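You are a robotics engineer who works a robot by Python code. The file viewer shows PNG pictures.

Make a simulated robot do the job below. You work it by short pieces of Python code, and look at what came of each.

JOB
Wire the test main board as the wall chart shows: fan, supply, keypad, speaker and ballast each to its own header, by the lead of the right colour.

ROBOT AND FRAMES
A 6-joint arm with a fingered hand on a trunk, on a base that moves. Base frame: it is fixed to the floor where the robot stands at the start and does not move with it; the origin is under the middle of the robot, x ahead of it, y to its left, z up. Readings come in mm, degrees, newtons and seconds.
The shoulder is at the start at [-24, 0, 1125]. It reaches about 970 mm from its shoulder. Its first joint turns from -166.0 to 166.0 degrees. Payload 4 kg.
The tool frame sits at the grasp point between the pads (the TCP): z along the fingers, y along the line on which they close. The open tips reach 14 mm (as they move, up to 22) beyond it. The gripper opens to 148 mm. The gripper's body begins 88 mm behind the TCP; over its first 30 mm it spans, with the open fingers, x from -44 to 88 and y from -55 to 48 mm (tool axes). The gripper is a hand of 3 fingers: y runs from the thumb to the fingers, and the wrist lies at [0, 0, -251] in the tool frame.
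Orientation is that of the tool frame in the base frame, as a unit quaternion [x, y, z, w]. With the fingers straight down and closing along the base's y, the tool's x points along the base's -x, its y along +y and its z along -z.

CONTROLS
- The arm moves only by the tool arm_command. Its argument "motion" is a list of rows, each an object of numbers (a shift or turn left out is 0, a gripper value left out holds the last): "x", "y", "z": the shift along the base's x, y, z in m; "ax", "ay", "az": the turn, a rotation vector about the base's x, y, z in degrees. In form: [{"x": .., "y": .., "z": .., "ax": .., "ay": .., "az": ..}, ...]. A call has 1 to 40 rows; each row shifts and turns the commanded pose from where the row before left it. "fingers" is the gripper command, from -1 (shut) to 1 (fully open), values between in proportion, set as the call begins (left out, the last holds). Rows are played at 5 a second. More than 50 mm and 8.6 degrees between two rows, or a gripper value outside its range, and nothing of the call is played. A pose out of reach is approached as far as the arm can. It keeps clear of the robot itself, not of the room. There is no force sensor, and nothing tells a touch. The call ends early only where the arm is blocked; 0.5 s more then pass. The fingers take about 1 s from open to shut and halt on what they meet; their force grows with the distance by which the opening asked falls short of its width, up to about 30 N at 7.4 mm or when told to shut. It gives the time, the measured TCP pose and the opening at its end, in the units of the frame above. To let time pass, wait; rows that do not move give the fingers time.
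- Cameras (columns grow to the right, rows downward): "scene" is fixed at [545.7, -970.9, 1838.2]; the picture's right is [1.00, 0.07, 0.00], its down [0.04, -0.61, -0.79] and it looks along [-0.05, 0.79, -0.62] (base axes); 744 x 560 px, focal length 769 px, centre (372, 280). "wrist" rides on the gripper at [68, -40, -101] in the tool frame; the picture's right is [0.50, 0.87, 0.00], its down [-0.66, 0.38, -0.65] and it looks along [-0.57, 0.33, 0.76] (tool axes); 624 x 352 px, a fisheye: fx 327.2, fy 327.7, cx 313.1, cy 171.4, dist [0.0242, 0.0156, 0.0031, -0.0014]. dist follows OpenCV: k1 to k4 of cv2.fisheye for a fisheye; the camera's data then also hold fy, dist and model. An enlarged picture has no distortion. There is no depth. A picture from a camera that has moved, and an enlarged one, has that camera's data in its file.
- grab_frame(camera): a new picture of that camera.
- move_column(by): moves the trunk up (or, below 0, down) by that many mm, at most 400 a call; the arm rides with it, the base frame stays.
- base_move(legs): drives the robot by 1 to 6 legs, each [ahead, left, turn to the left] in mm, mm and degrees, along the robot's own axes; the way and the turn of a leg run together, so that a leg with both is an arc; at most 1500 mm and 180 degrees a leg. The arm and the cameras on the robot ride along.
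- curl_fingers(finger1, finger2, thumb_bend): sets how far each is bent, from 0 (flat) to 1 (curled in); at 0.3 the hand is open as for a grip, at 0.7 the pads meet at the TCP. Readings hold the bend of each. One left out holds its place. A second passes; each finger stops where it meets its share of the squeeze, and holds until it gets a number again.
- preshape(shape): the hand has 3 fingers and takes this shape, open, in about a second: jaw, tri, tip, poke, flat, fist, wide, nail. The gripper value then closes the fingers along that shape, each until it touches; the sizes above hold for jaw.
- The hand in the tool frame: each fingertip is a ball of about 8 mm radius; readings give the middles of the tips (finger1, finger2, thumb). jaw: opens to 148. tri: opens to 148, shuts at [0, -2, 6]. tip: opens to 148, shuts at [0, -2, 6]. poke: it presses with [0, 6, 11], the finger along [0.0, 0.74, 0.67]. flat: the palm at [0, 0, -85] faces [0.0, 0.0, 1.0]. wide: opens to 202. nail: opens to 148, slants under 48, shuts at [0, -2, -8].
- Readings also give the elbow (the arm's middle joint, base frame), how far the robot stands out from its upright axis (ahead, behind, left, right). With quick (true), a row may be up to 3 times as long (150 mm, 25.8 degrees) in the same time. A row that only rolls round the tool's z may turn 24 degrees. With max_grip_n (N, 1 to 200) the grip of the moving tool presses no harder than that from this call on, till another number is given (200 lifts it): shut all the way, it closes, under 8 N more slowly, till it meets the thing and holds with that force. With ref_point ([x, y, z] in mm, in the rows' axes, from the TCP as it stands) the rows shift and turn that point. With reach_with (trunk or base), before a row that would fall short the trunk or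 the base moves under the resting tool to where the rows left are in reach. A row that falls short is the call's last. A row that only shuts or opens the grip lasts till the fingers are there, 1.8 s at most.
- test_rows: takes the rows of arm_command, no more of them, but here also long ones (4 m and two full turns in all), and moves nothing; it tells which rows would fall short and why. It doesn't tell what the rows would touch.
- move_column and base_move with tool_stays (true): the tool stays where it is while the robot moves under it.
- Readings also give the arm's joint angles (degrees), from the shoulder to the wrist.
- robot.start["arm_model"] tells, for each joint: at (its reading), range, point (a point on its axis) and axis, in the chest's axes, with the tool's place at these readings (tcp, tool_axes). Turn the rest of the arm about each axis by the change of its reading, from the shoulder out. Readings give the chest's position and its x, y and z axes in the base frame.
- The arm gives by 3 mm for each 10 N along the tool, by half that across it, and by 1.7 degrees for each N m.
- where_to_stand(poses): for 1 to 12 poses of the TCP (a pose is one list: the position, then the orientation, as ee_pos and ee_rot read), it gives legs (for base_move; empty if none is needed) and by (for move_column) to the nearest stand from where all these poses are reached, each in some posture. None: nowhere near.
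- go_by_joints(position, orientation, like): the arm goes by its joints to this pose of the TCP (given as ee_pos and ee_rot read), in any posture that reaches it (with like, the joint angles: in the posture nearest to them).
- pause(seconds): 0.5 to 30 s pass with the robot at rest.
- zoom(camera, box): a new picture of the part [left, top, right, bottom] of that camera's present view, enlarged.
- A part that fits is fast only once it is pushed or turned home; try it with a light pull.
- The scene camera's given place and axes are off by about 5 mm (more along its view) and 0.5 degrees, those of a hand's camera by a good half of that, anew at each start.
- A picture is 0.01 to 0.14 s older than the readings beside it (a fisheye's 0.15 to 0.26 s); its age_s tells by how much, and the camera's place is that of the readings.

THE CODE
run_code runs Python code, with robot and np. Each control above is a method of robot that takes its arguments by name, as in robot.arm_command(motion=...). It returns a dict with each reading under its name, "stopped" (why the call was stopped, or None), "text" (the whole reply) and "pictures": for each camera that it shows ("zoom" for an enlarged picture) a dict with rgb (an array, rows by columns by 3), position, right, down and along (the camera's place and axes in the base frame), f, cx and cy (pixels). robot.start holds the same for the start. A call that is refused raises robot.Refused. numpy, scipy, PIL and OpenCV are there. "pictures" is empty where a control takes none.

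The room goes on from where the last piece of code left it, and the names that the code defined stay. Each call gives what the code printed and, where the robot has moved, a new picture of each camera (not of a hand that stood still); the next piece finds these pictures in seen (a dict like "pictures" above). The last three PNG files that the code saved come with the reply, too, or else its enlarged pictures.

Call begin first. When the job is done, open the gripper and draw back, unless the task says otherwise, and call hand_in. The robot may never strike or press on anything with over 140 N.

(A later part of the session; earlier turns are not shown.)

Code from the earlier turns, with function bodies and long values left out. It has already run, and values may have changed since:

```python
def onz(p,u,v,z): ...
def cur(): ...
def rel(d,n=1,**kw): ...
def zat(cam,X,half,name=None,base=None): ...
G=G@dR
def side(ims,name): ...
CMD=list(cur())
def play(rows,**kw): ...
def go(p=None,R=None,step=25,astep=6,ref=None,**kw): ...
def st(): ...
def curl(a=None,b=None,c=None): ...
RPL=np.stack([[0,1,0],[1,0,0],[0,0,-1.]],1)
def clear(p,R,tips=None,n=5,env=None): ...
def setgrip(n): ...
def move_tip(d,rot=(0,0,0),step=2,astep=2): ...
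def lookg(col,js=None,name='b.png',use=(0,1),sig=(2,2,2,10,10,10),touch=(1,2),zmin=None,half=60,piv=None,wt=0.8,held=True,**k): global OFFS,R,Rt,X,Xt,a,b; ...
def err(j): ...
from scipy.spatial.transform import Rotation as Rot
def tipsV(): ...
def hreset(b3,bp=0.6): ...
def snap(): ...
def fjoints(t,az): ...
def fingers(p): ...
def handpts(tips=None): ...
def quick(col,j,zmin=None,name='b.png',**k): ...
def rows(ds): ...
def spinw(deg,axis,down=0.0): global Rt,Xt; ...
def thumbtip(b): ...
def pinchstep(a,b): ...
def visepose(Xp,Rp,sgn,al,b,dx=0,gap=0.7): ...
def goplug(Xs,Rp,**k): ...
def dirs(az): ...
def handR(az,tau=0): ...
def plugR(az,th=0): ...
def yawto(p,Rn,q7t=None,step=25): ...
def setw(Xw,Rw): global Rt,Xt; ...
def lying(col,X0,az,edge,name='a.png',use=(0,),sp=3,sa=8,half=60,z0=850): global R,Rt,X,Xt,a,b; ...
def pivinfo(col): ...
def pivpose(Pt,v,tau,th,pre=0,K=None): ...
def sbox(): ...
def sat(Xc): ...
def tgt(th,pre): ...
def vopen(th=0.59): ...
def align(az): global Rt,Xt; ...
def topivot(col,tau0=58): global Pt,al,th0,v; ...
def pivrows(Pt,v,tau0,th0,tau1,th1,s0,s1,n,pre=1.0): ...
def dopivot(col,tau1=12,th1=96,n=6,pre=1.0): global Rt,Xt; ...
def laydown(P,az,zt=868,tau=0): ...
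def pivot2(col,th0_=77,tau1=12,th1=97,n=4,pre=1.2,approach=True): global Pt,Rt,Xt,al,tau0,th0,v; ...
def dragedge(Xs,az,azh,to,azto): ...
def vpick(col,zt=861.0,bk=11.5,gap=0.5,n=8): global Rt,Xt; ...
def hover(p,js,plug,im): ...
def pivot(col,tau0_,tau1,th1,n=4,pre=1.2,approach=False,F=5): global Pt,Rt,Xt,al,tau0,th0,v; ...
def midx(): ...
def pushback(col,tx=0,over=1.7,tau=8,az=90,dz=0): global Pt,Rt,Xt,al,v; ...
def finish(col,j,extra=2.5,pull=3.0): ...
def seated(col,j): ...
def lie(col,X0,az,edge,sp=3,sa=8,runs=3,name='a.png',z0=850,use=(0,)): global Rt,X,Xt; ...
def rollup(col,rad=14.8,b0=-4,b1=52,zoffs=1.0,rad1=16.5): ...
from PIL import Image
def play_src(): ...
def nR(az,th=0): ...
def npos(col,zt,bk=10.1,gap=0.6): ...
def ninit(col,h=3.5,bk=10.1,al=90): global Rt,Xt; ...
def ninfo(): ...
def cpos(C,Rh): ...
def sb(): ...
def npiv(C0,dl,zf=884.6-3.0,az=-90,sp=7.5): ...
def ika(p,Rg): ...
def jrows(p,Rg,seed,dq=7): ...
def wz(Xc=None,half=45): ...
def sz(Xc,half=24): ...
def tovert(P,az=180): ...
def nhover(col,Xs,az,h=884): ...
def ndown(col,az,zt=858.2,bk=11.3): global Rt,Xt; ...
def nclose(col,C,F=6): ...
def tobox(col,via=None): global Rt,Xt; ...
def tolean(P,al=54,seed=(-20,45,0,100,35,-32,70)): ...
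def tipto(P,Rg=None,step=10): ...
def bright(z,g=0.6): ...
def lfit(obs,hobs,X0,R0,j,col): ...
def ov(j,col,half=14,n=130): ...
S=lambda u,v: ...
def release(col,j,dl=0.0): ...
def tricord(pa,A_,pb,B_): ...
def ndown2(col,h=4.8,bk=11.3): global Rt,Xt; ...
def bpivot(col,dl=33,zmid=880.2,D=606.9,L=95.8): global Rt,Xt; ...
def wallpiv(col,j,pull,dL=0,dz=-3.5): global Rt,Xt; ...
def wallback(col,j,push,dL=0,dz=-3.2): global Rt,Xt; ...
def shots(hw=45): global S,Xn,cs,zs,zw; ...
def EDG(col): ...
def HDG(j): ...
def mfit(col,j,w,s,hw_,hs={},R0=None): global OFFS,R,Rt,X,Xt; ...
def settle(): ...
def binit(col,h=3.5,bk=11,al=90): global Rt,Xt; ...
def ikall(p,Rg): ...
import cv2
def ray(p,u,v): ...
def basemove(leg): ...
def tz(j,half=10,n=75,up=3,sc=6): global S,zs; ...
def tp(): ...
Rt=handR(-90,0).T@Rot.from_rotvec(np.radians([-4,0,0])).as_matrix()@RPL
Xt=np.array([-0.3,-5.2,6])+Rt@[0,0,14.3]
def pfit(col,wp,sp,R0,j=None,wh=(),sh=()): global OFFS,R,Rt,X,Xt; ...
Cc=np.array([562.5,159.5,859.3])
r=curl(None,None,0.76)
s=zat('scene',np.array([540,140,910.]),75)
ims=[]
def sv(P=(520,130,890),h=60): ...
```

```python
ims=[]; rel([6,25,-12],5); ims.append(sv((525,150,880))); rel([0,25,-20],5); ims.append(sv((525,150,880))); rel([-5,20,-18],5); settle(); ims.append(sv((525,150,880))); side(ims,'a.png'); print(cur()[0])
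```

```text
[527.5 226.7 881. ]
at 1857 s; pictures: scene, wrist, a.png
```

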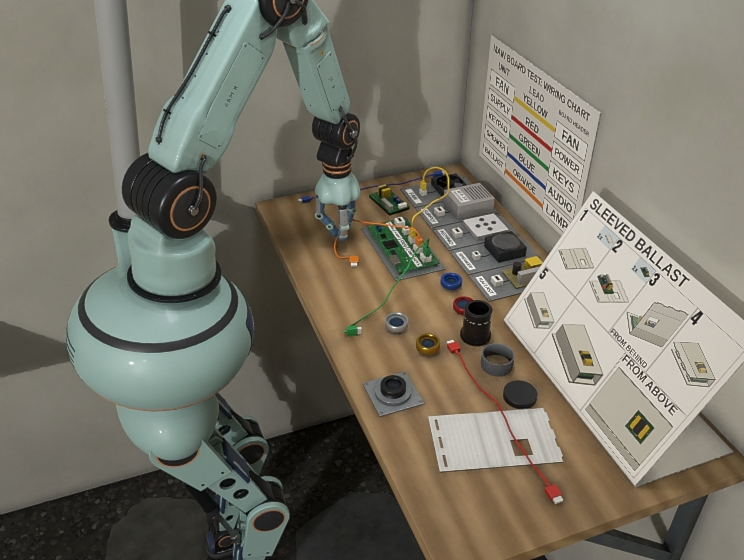

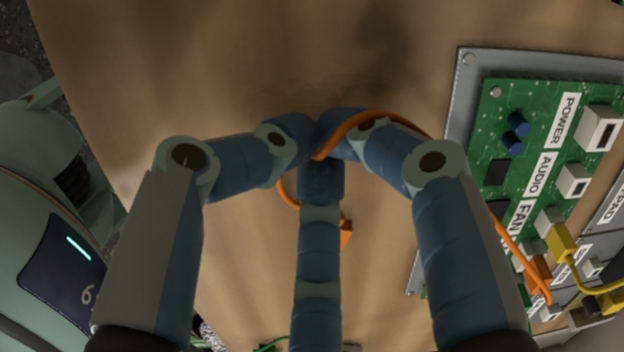

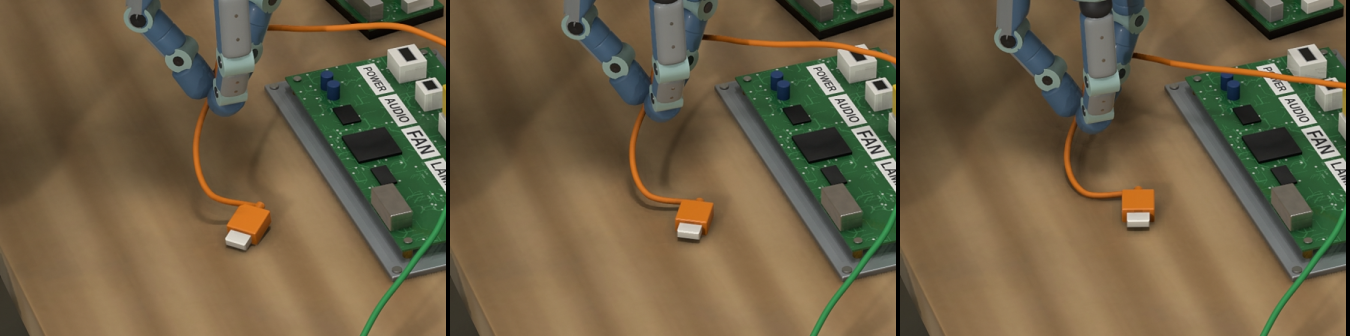

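```python
rel([8,-5,-8],2); curl(0.66,0.66,0.6); curl(0.58,0.58,0.52); rel([-6,0,25],3); rel([0,0,50],3); settle()
z=zat('scene',np.array([540,170,860.]),70); Image.fromarray(z['rgb']).save('a.png'); side([ov(3,'orange'),ov(2,'yellow')],'b.png')
```

```text
at 1863 s; pictures: scene, wrist, a.png, b.png
```

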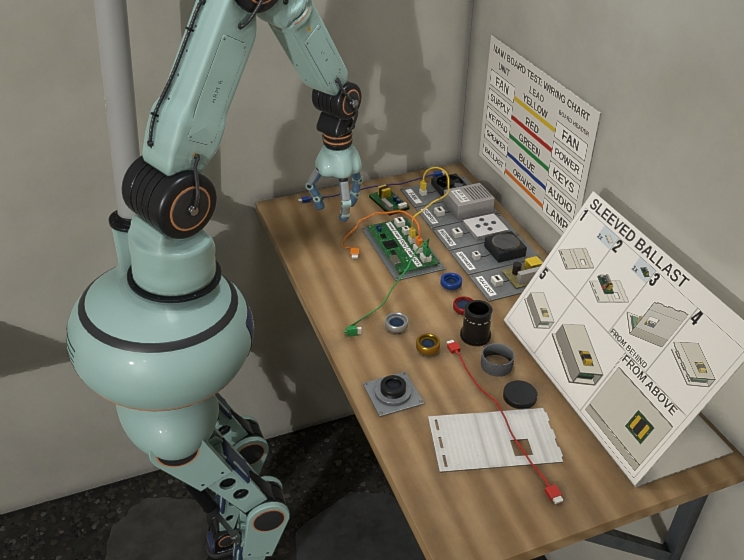

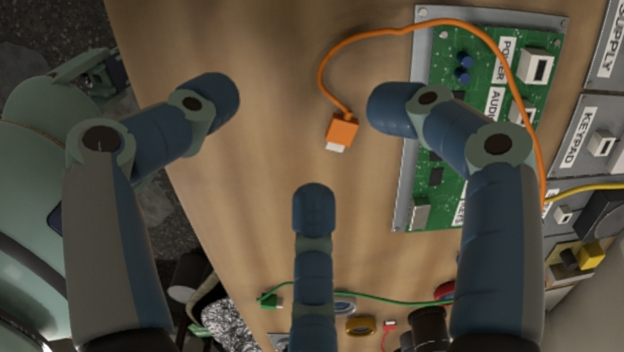

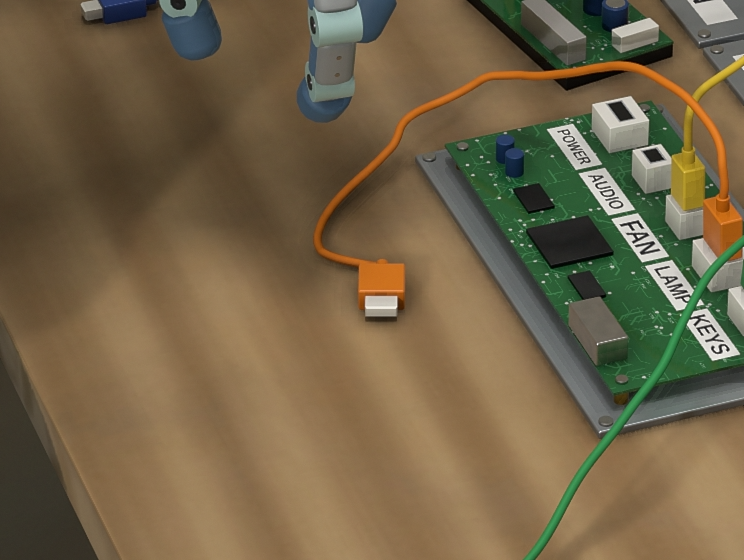

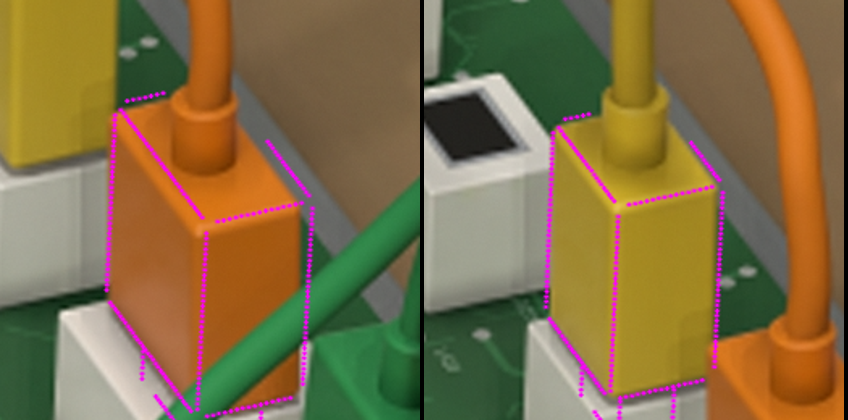

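```python
Pc=onz(z,382,277,860); Pn=onz(z,381,303,857.5); az=np.degrees(np.arctan2(*(Pn-Pc)[1::-1])); print(Pc,Pn,az)
X0=Pc+10*dirs(az)[0]
curl(0.66,0.66,0.55); curl(0.70,0.70,0.55)
nhover('orange',X0,az,h=888); settle(); X,az=lie('orange',X0,az,False)
```

```text
[544.  171.4 860. ] [538.6 157.8 857.5] -111.67466556926638
gfit [(268.7, 0.0, 0.0), (268.3, 0.0, 0.2), (254.2, 1.1, 3.0)] (521.0, 519.8, array([113.]))
plug [539.4 162.1 854.8] nose [-0.349, -0.937, 0.022] wid [-0.937, 0.349, -0.018] offs [0. 0. 0.]
alpha -157.2 nx -88.3 tips in plug [[-21.5, -34.0, -17.6], [-21.3, -34.0, -3.1], [18.7, -35.0, -10.5]]
az -110.4 X [539.4 162.3 855.2] in tool [-10.6 -16.9  39.6] tool-cmd [-7.3  4.9  6.2]
at 1869 s; pictures: scene, wrist, a.png
```

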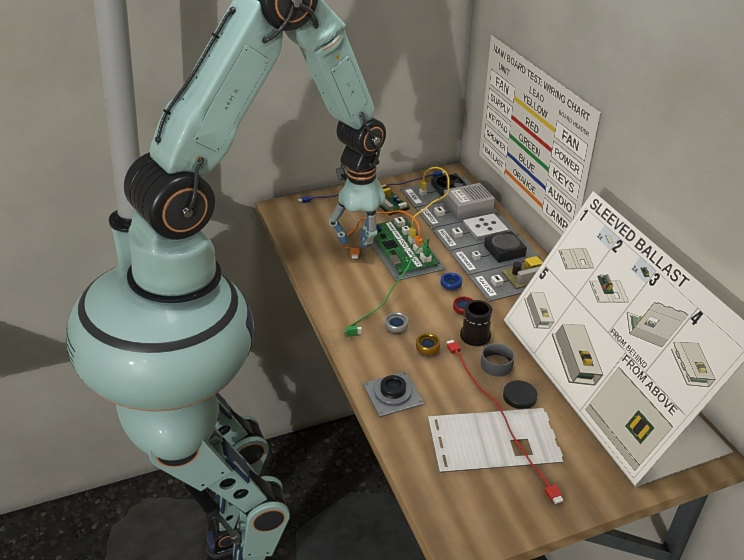

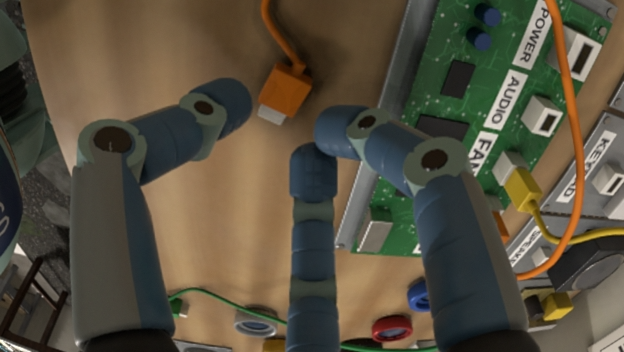

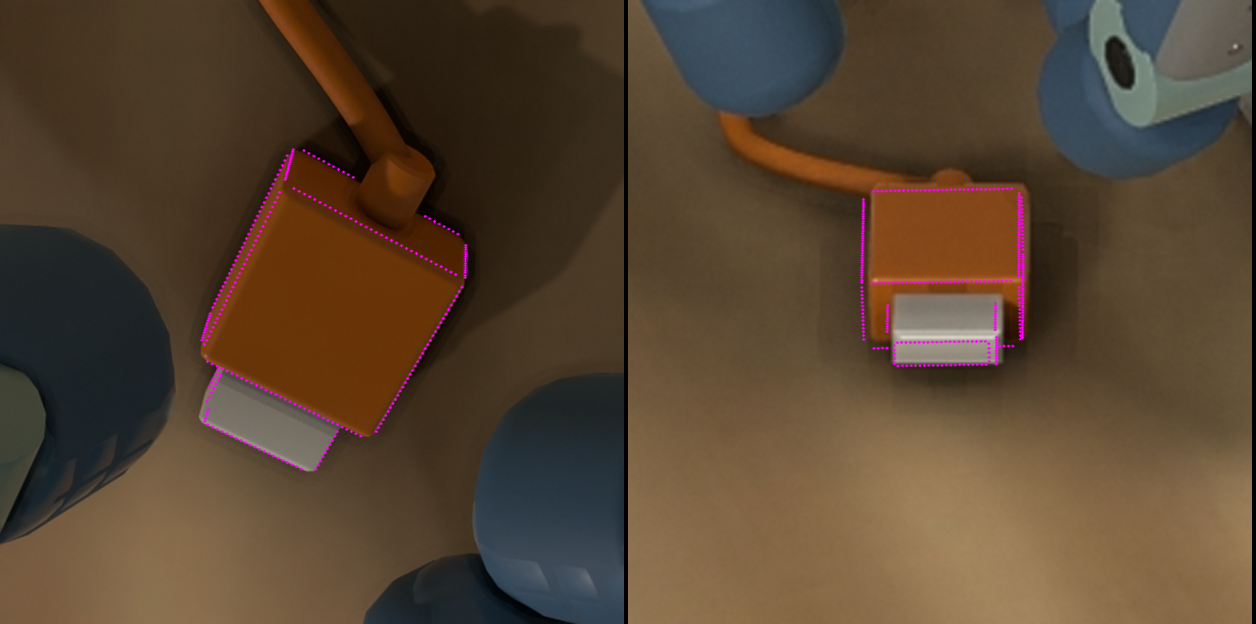

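```python
C=ndown2('orange',h=4.6,bk=11.8); settle(); nclose('orange',C); tobox('orange'); settle(); lookg('orange',sig=(1.2,1.5,2,4,4,4),runs=2); ninfo()
```

```text
C [550.8 168.6 853.4] -110.99736956176325 -1.6091231721927484 [('f1.0', 'table', -0.2), ('f3.0', 'table', 0.6), ('f2.0', 'table', 0.7)]
[[8.0, 3.8, 6.1], [-6.5, 3.8, 5.7], [-0.3, -33.9, 6.0]] [859.9 860.7 860.2]
[[8.4, 4.5, 6.3], [-6.5, 3.8, 5.7], [0.4, -31.4, 8.1]] [0.69, 0.7, 0.6] want thumb y -28.5
gfit [(336.1, 0.0, 0.0), (335.4, 0.1, 0.3)] (694.6, 684.0, array([65.9, 65.4]))
plug [598.8  90.2 894.1] nose [-0.032, -0.999, -0.026] wid [-0.997, 0.033, -0.068] offs [0.7 0.  0.5]
alpha 53.3 nx -87.3 tips in plug [[-17.2, -5.3, -20.8], [-17.4, -6.4, -5.2], [14.7, -4.6, -10.1]]
tips in plug (nominal) [[-17.7, -5.7, -19.3], [-18.3, -6.0, -4.2], [14.4, -7.7, -10.5]] alpha 88.4 x in tool [ 0.  -1.   0.1]
t 1879.1 p [611.8 101.1 907.2] -cmd [-8.3  4.4  5.7] [-0.1  0.2  0.3] q [-6.9, 28.8, 0.0, 116.1, -1.6, 29.7, 7.4] tips [[9.1, 4.3, 6.3], [-6.5, 3.8, 5.7], [-0.3, -27.8, 9.6]] [0.68, 0.7, 0.62]
gfit [(338.1, 0.0, 0.0), (336.2, 0.2, 1.1)] (702.1, 692.6, array([61.5, 69.3]))
plug [599.   90.  893.9] nose [-0.029, -0.999, -0.02] wid [-0.997, 0.031, -0.074] offs [ 0.8 -0.   0.5]
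alpha 57.2 nx -87.6 tips in plug [[-17.2, -5.7, -21.0], [-17.3, -6.7, -5.4], [14.7, -5.1, -10.4]]
tips in plug (nominal) [[-17.7, -6.0, -19.5], [-18.2, -6.3, -4.4], [14.5, -8.2, -10.8]] alpha 88.7 x in tool [ 0.  -1.   0.1]
at 1880 s; pictures: scene, wrist, a.png, b.png
```

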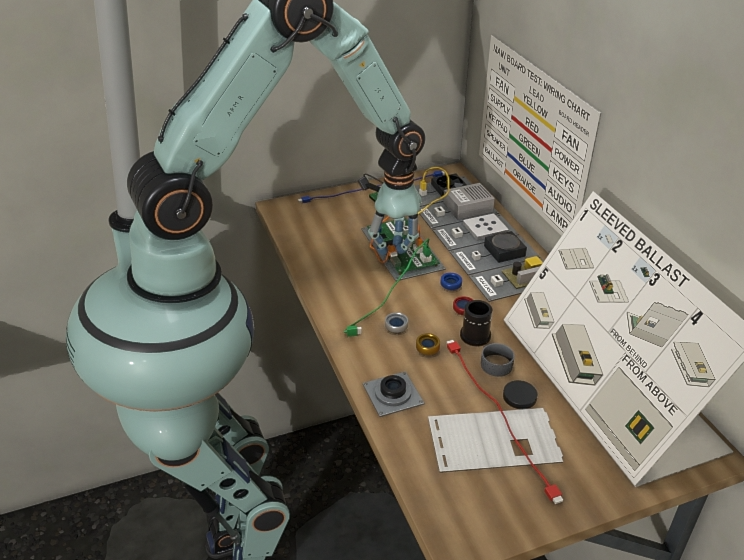

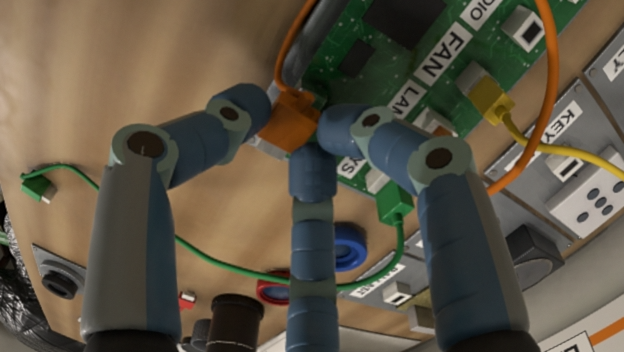

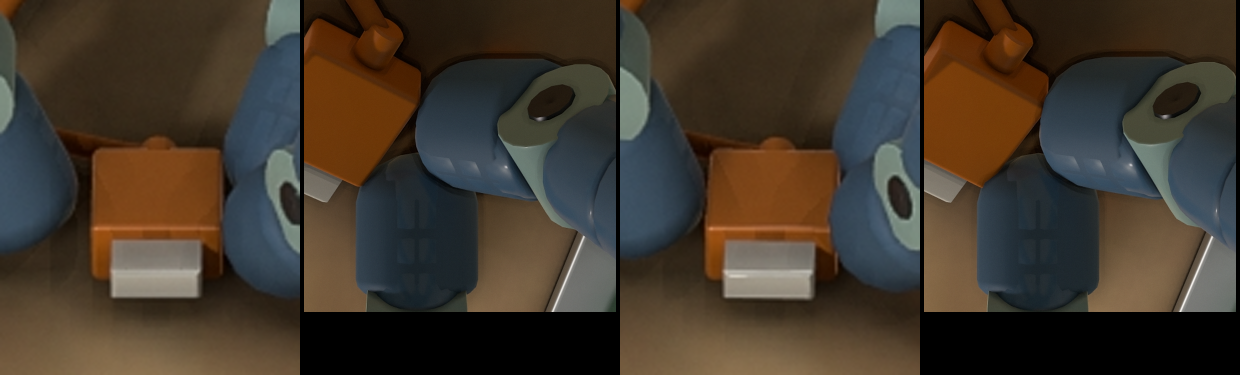

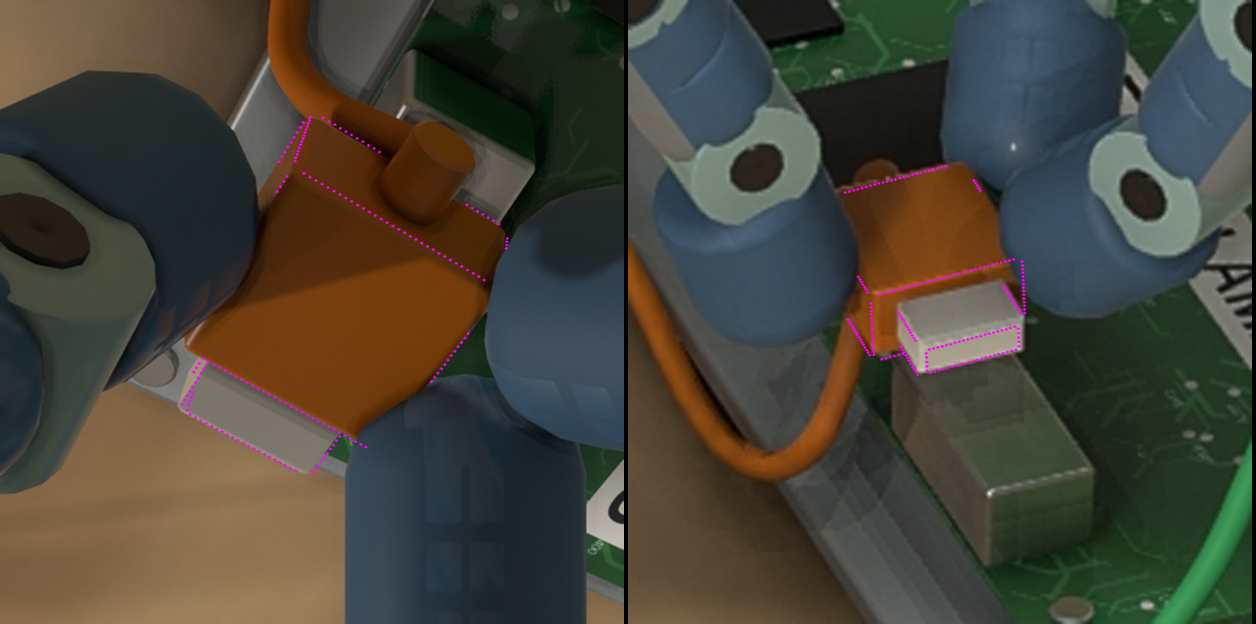

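```python
bpivot('orange',dl=33,zmid=881.2); settle(); lookg('orange',sig=(1.2,1.2,1.5,4,4,4),runs=2); ninfo()
```

```text
[615.7  92.4 891.5] dz 6.104945668879623
gfit [(313.0, 0.0, 0.0), (312.4, 0.9, 1.7)] (588.2, 564.4, array([55.8, 88.7]))
plug [607.8  86.  880. ] nose [-0.001, -1.0, -0.009] wid [-0.999, 0.002, -0.046] offs [0.7 0.1 0.5]
alpha 1.0 nx -56.7 tips in plug [[-17.4, 6.3, -18.1], [-16.6, -3.0, -4.4], [13.9, 1.3, -9.0]]
tips in plug (nominal) [[-17.8, 5.3, -17.0], [-18.4, -3.0, -4.3], [13.8, -0.3, -10.1]] alpha 56.7 x in tool [ 0. -1.  0.]
t 1884.1 p [621.3 100.6 885.1] -cmd [-6.4  4.9  5. ] [0.1 0.7 0.5] q [-22.5, 40.8, 0.0, 106.6, -43.4, 50.7, 56.6] tips [[9.1, 4.3, 6.3], [-7.4, 2.9, 6.0], [0.0, -27.3, 8.4]] [0.68, 0.7, 0.63]
gfit [(317.1, 0.0, 0.0), (315.5, 0.6, 1.3)] (597.0, 564.9, array([60.9, 87.7]))
plug [609.4  85.8 880.2] nose [0.047, -0.999, 0.009] wid [-0.998, -0.048, -0.035] offs [0.5 0.1 0.4]
alpha -4.2 nx -57.7 tips in plug [[-18.0, 5.4, -17.9], [-16.7, -2.5, -4.3], [13.4, 2.3, -8.8]]
tips in plug (nominal) [[-16.9, 4.9, -16.6], [-16.8, -3.2, -3.7], [13.2, -0.2, -11.1]] alpha 57.8 x in tool [-0.  -1.   0.1]
at 1885 s; pictures: scene, wrist, a.png, b.png
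```

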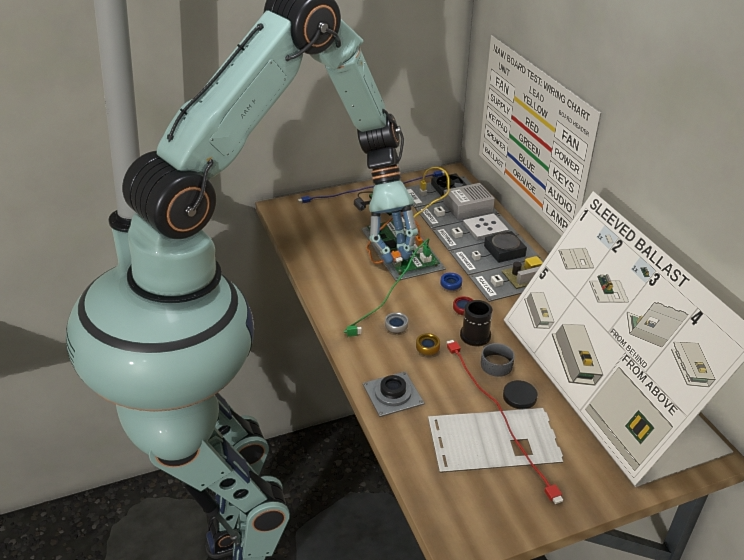

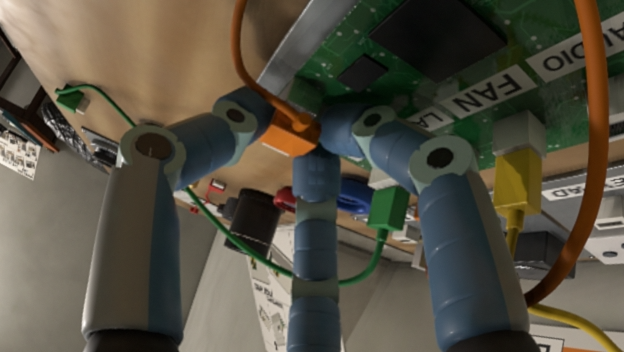

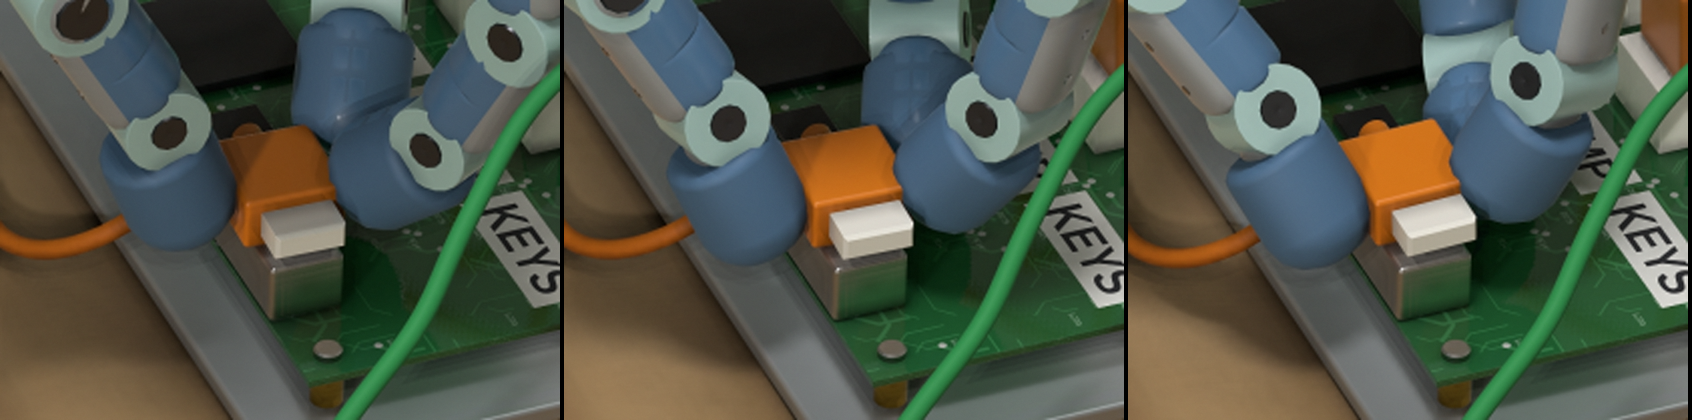

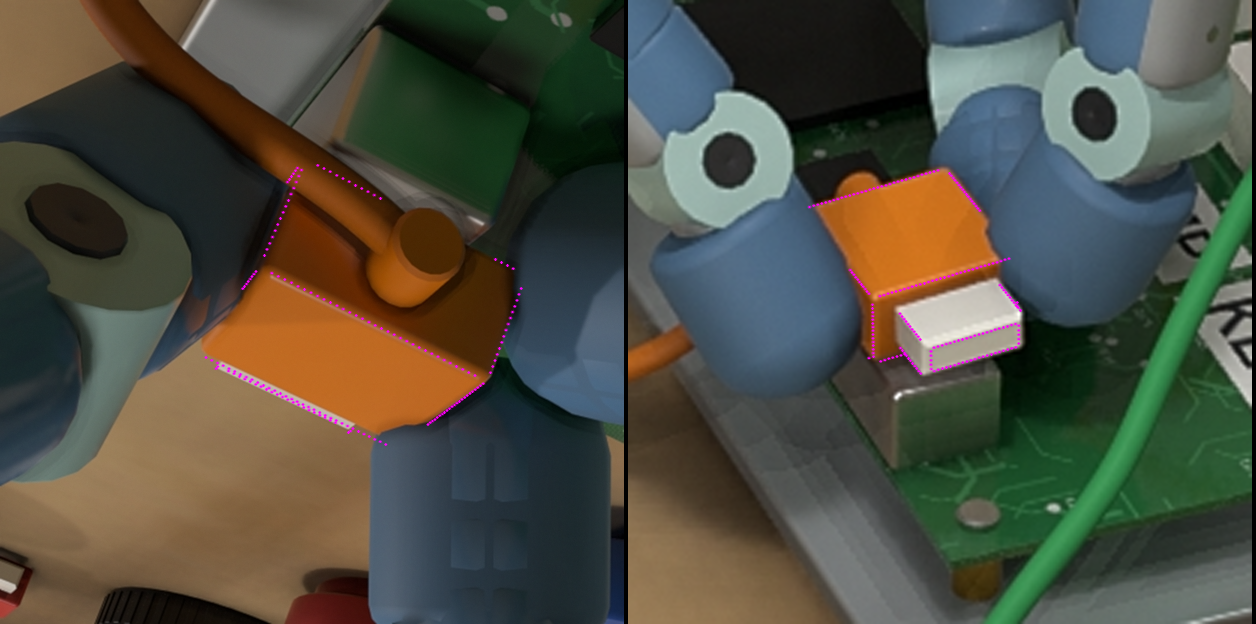

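```python
ims=[]; r=curl(0.695,0.695,0.585); print(r['fingertips']); rel([0.8,0,0]); settle(); ims.append(sb())
rel([0,0.3,1.5]); settle(); ims.append(sb()); rel([-0.8,0,0]); r=curl(0.70,0.70,0.75); print(r['fingertips']); settle(); ims.append(sb()); side(ims,'a.png')
Xt=Xt+Rt[:,1]*1.4; lookg('orange',sig=(1.2,1.2,1.5,4,4,4),runs=3); ninfo()
```

```text
[[8.6, 5.0, 5.5], [-7.8, 5.3, 5.7], [-0.2, -33.2, 7.1]]
[[6.6, 4.9, 6.6], [-6.9, 4.2, 6.0], [-0.1, -28.5, 7.9]]
gfit [(332.8, 0.0, 0.0), (332.2, 0.0, 0.3), (331.6, 0.0, 0.2)] (607.8, 597.6, array([57.8, 96.3]))
plug [607.9  84.  880.6] nose [0.057, -0.998, -0.04] wid [-0.997, -0.055, -0.044] offs [0.3 0.  0.2]
alpha -4.9 nx -54.8 tips in plug [[-18.5, 3.6, -16.3], [-17.7, -4.7, -5.6], [15.0, -1.0, -11.7]]
tips in plug (nominal) [[-18.3, 3.7, -17.4], [-18.2, -5.0, -5.0], [14.9, -2.1, -12.6]] alpha 54.9 x in tool [-0.  -1.   0.1]
at 1891 s; pictures: scene, wrist, a.png, b.png
```

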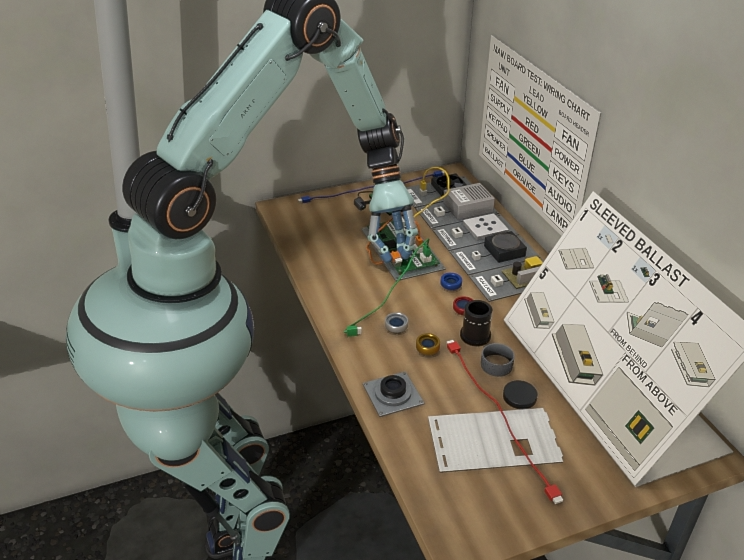

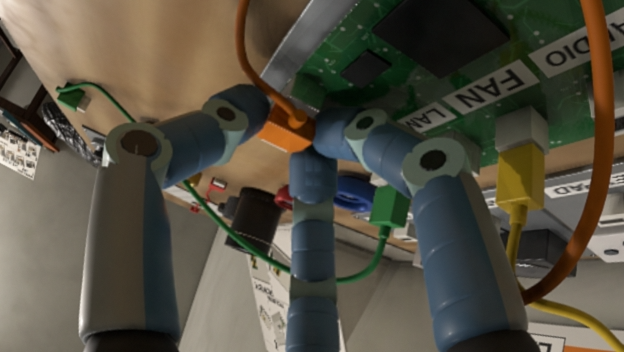

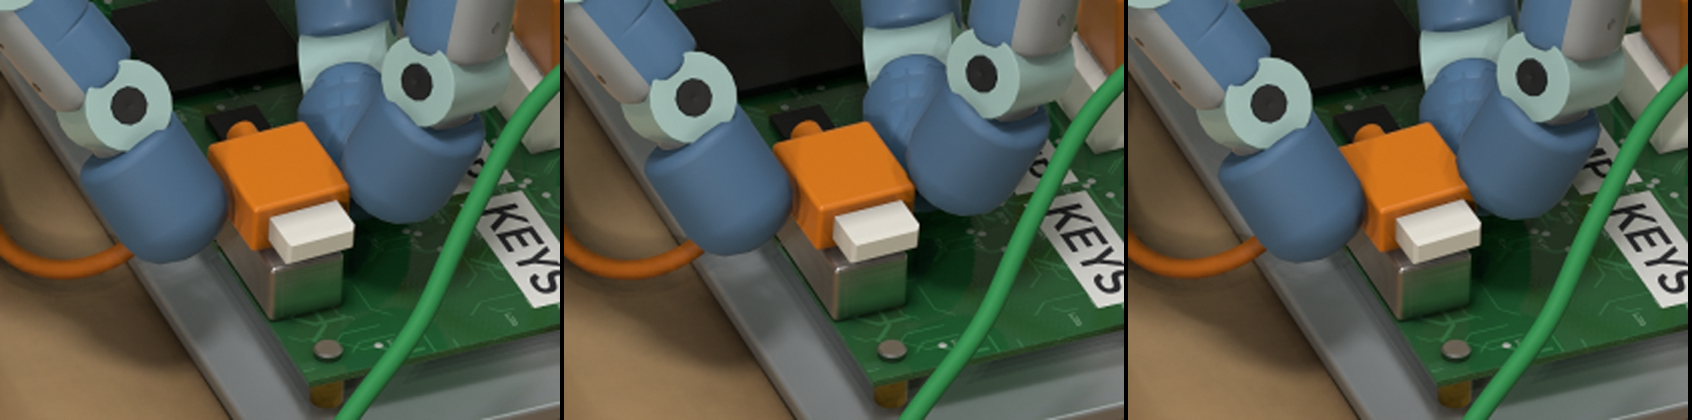

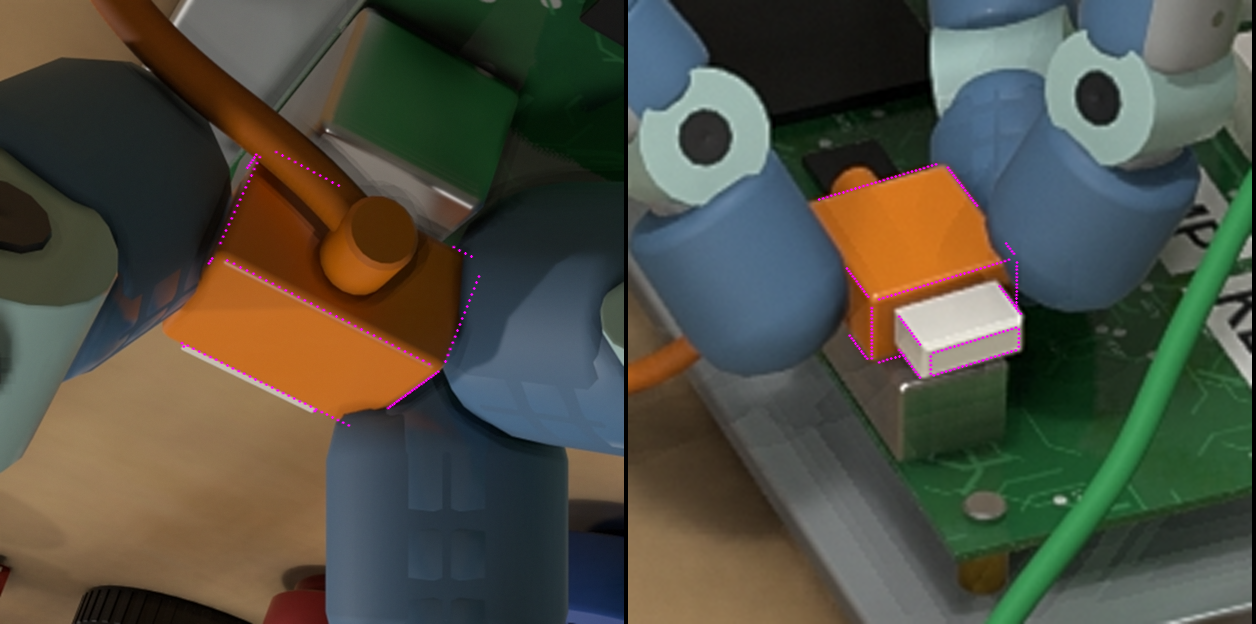

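```python
rel([0,0,12],3); go(CMD[0]+[0,0,45],handR(-90,-10),step=10,astep=6); go([610,90,1040],handR(-130,0),step=15,astep=7); ims=[sv((640,120,950),110)]
go([670,20,1040],handR(-180,0),step=15,astep=7); go([710,-5,1020],step=15); settle(); ims+=[sv((680,80,950),110)]; side(ims,'a.png'); st()
```

```text
t 1898.8 p [ 702.1   -1.4 1025.9] -cmd [-7.9  3.6  5.9] [ 0.1 -0.   0.7] q [5.5, 27.0, 0.0, 93.4, 0.7, 54.0, 83.1] tips [[6.6, 4.9, 6.6], [-6.9, 4.2, 6.0], [-0.1, -28.5, 7.9]] [0.7, 0.7, 0.61]
at 1899 s; pictures: scene, wrist, a.png
```

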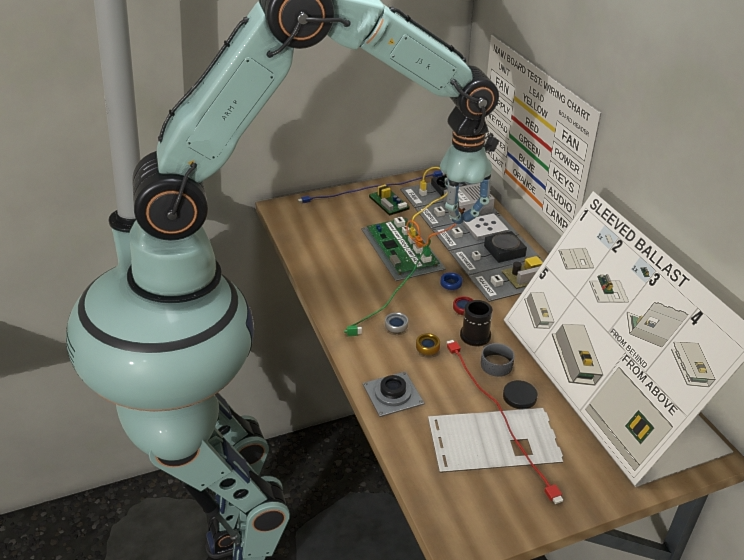

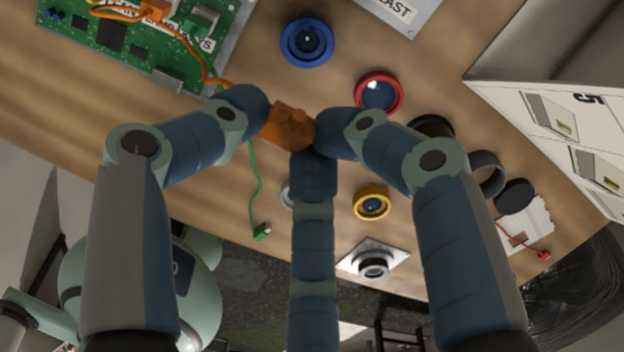

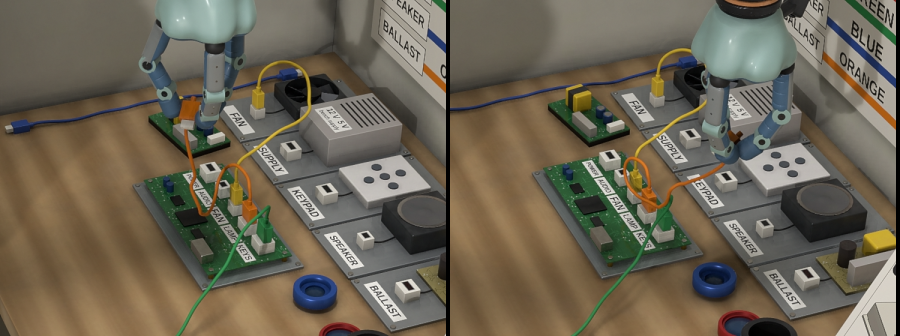

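```python
s=zat('scene',np.array([680,100,940.]),55); Image.fromarray(s['rgb']).save('a.png'); w=zat('wrist',np.array([670,110,930.]),160); Image.fromarray(w['rgb']).save('b.png')
```

```text
at 1899 s; pictures: a.png, b.png
```

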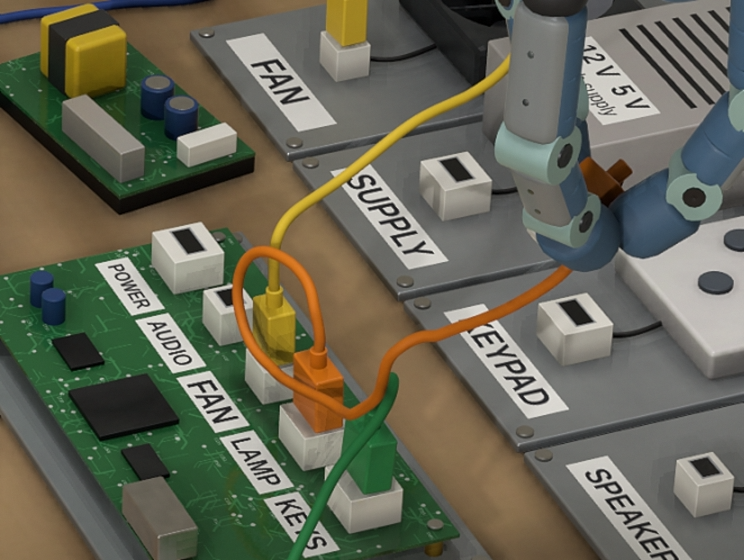

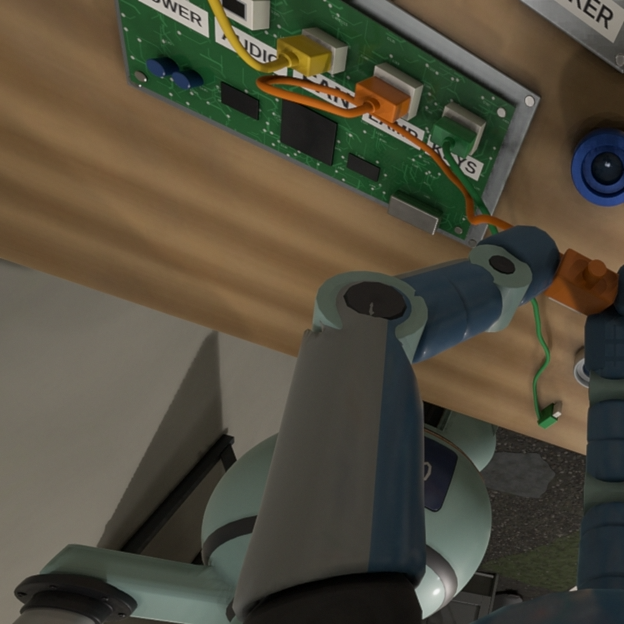

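```python
tolean([770,-15,985],55,seed=(12,35,0,118,-15,-40,94)); 
Rg=Rot.from_rotvec([0,np.radians(0.5),0]).as_matrix()@RPL@Rt.T; print(Rg.round(2),clear(G[9]-Rg@Xt,Rg,n=4))
tipto(G[9]+[12,0,45],Rg,step=12); settle(); st(); side([wz(half=80),sv(G[9]+[-20,20,50],60)],'a.png')
```

```text
[ 6. 28.  0. 92.  1. 54. 84.] [ 11.  28.   0. 126. -17. -35.  98.] 16 path [[718.0, -13.0, 1010.0], [739.0, -32.0, 985.0], [756.0, -43.0, 972.0], [766.0, -46.0, 968.0], [770.0, -39.0, 974.0], [765.0, -25.0, 988.0]]
None
[[ 0.6  0.1  0.8]
 [-0.  -1.   0.1]
 [ 0.8 -0.1 -0.6]] [('f2.0', 'sballast', 1.0), ('f2.1', 'plates', 3.3), ('f3.0', 'sballast', 4.1), ('f2.2', 'rring', 4.8)]
t 1904.8 p [789.  -47.5 934.6] -cmd [-7.5  4.2  4.1] [-0.7 -0.1  0.6] q [15.3, 38.2, 0.0, 117.9, -29.5, -38.3, 105.4] tips [[6.6, 4.9, 6.6], [-6.9, 4.2, 6.0], [-0.1, -28.5, 7.9]] [0.7, 0.7, 0.61]
at 1905 s; pictures: scene, wrist, a.png
```

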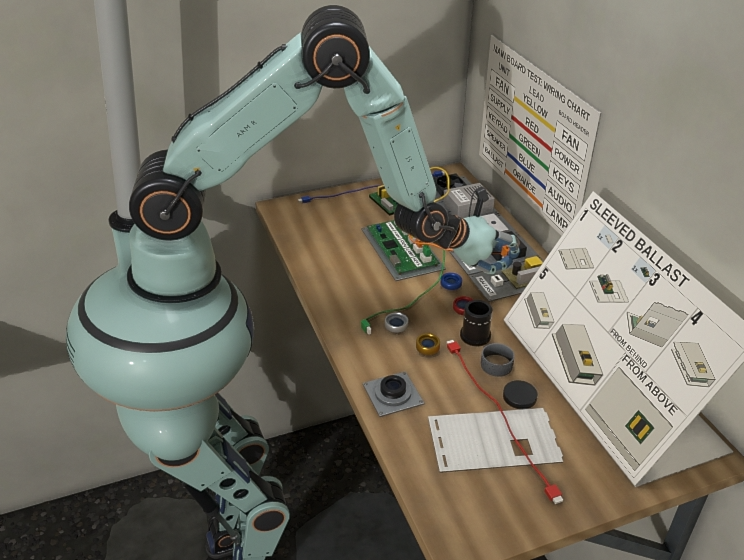

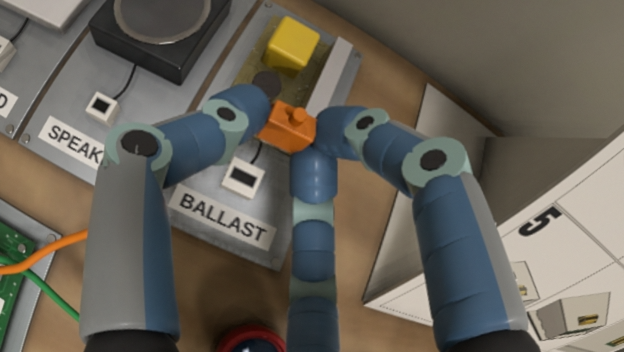

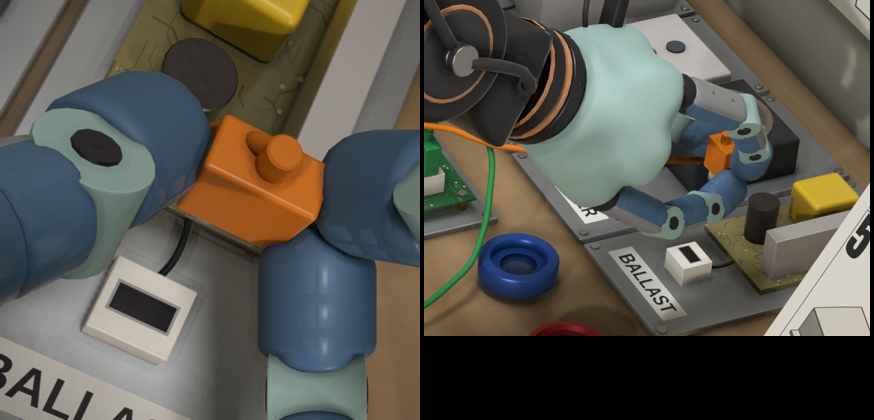

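```python
tipto(G[9]+[11,1,8],step=8)
setgrip(20); r=curl(0.70,0.70,0.75); print(r['fingertips']); settle(); Xt=Xt+[0,2.5,0]
lookg('orange',js=[9],sig=(1.5,1.5,1.5,4,4,4),runs=3); ninfo(); print(err(9)); st()
```

```text
[[6.7, 3.2, 5.3], [-6.6, 2.9, 5.2], [0.0, -26.1, 10.0]]
camfix [-0.3 -2.3  0.2] 222.4
gfit [(192.6, 0.0, 0.0), (189.7, 1.6, 2.1), (187.3, 1.6, 2.2)] (390.8, 377.0, array([51.4, 30.1]))
plug [794.2 -34.6 882.5] nose [-0.078, -0.097, -0.992] wid [0.148, 0.983, -0.108] offs [-0.1  0.2  0.1]
alpha -14.4 nx -58.5 tips in plug [[-17.1, 3.3, -17.5], [-16.5, -3.1, -4.3], [12.7, -1.5, -12.5]]
tip-slot [10.7 -2.1  6.8] shoulder [11.4 -1.4 14.7] rot err [-5.9  4.  -8.7]
tips in plug (nominal) [[-19.3, 5.9, -16.8], [-19.4, -2.0, -3.8], [11.7, -4.7, -14.2]] alpha 59.3 x in tool [ 0.  -1.   0.3]
(array([10.7, -2. ,  6.8]), array([-5.9,  4. , -8.7]))
t 1908.2 p [789.1 -46.3 898.3] -cmd [-6.4  4.4  4.8] [-0.7 -0.1  0.6] q [15.1, 43.7, 0.0, 116.4, -27.0, -41.8, 102.4] tips [[6.9, 1.9, 4.0], [-7.7, 1.6, 5.6], [0.2, -27.3, 10.2]] [0.71, 0.71, 0.64]
at 1909 s; pictures: scene, wrist, b.png
```

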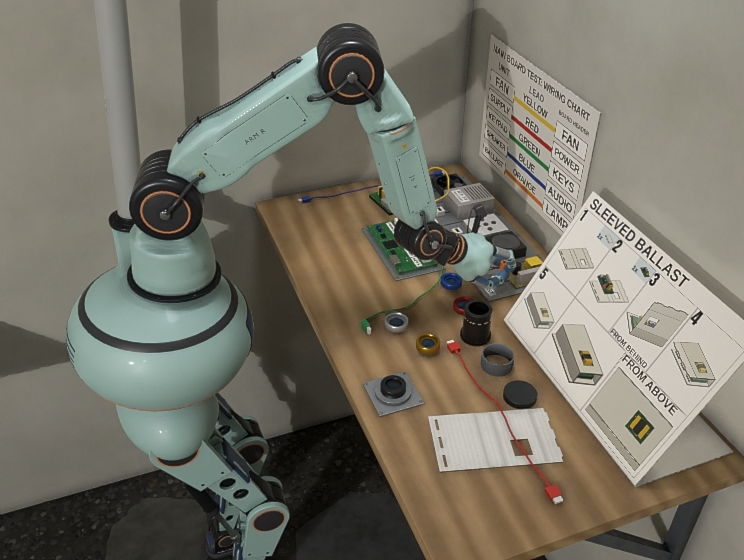

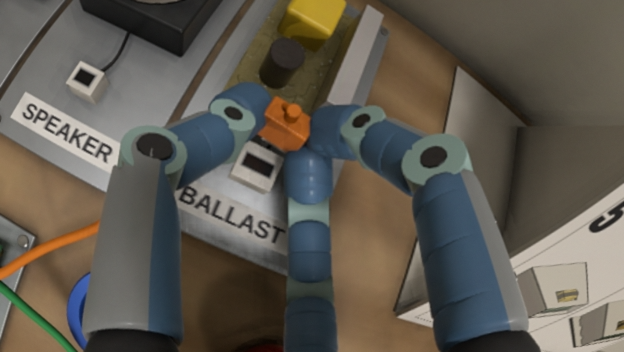

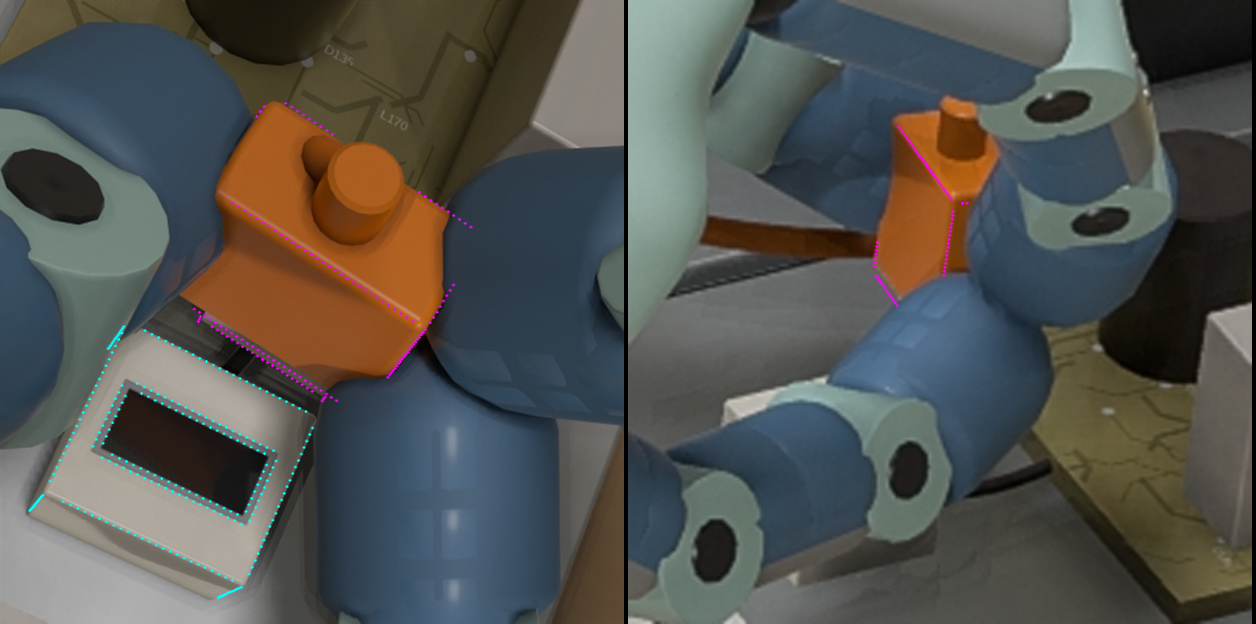

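```python
for rot in ((5.9,-4,8.7),(4.5,-2,8),(3,-1,8)):
    Rg=Rot.from_rotvec(np.radians(rot)).as_matrix()@cur()[1]; print(rot,clear(G[9]-Rg@Xt,Rg,n=5))
move_tip([-3,2,-1],(4.5,-2,8),astep=3); settle(); lookg('orange',js=[9],sig=(1,1,1,3,3,3),runs=2); print(err(9)); st(); shots(45)
```

```text
(5.9, -4, 8.7) [('f2.0', 'sballast', -0.8), ('f2.1', 'plates', -0.6), ('f2.1', 'table', 2.4), ('f2.2', 'rring', 3.1), ('f2.0', 'plates', 3.8)]
(4.5, -2, 8) [('f2.0', 'sballast', -0.6), ('f2.1', 'plates', 0.8), ('f2.1', 'table', 3.8), ('f3.0', 'sballast', 3.9), ('f2.0', 'plates', 5.0)]
(3, -1, 8) [('f2.0', 'sballast', -0.4), ('f2.1', 'plates', 1.9), ('f3.0', 'sballast', 3.6), ('f2.1', 'table', 4.9), ('f2.0', 'plates', 5.9)]
camfix [ 0.1 -2.  -0.8] 183.6
gfit [(172.1, 0.0, 0.0), (168.7, 1.0, 1.9)] (351.3, 331.6, array([53. , 20.6]))
plug [791.5 -32.4 881. ] nose [-0.041, -0.048, -0.998] wid [0.022, 0.999, -0.049] offs [-0.1  0.3  0.2]
alpha -17.1 nx -58.9 tips in plug [[-17.2, 3.5, -17.4], [-15.8, -3.1, -5.5], [13.4, -2.2, -13.1]]
tip-slot [8.3 0.4 5.2] shoulder [ 8.7  0.8 13.2] rot err [-2.8  2.3 -1.3]
(array([8.3, 0.5, 5.3]), array([-2.8,  2.3, -1.3]))
t 1910.2 p [787.2 -45.9 896.3] -cmd [-6.6  5.2  5.1] [-0.5 -0.3  0.6] q [19.9, 46.3, 0.0, 113.6, -44.5, -47.3, 111.7] tips [[6.9, 1.9, 4.0], [-6.7, 0.8, 4.9], [0.0, -28.2, 10.0]] [0.71, 0.71, 0.64]
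at 1910 s; pictures: scene, wrist, a.png, b.png
```

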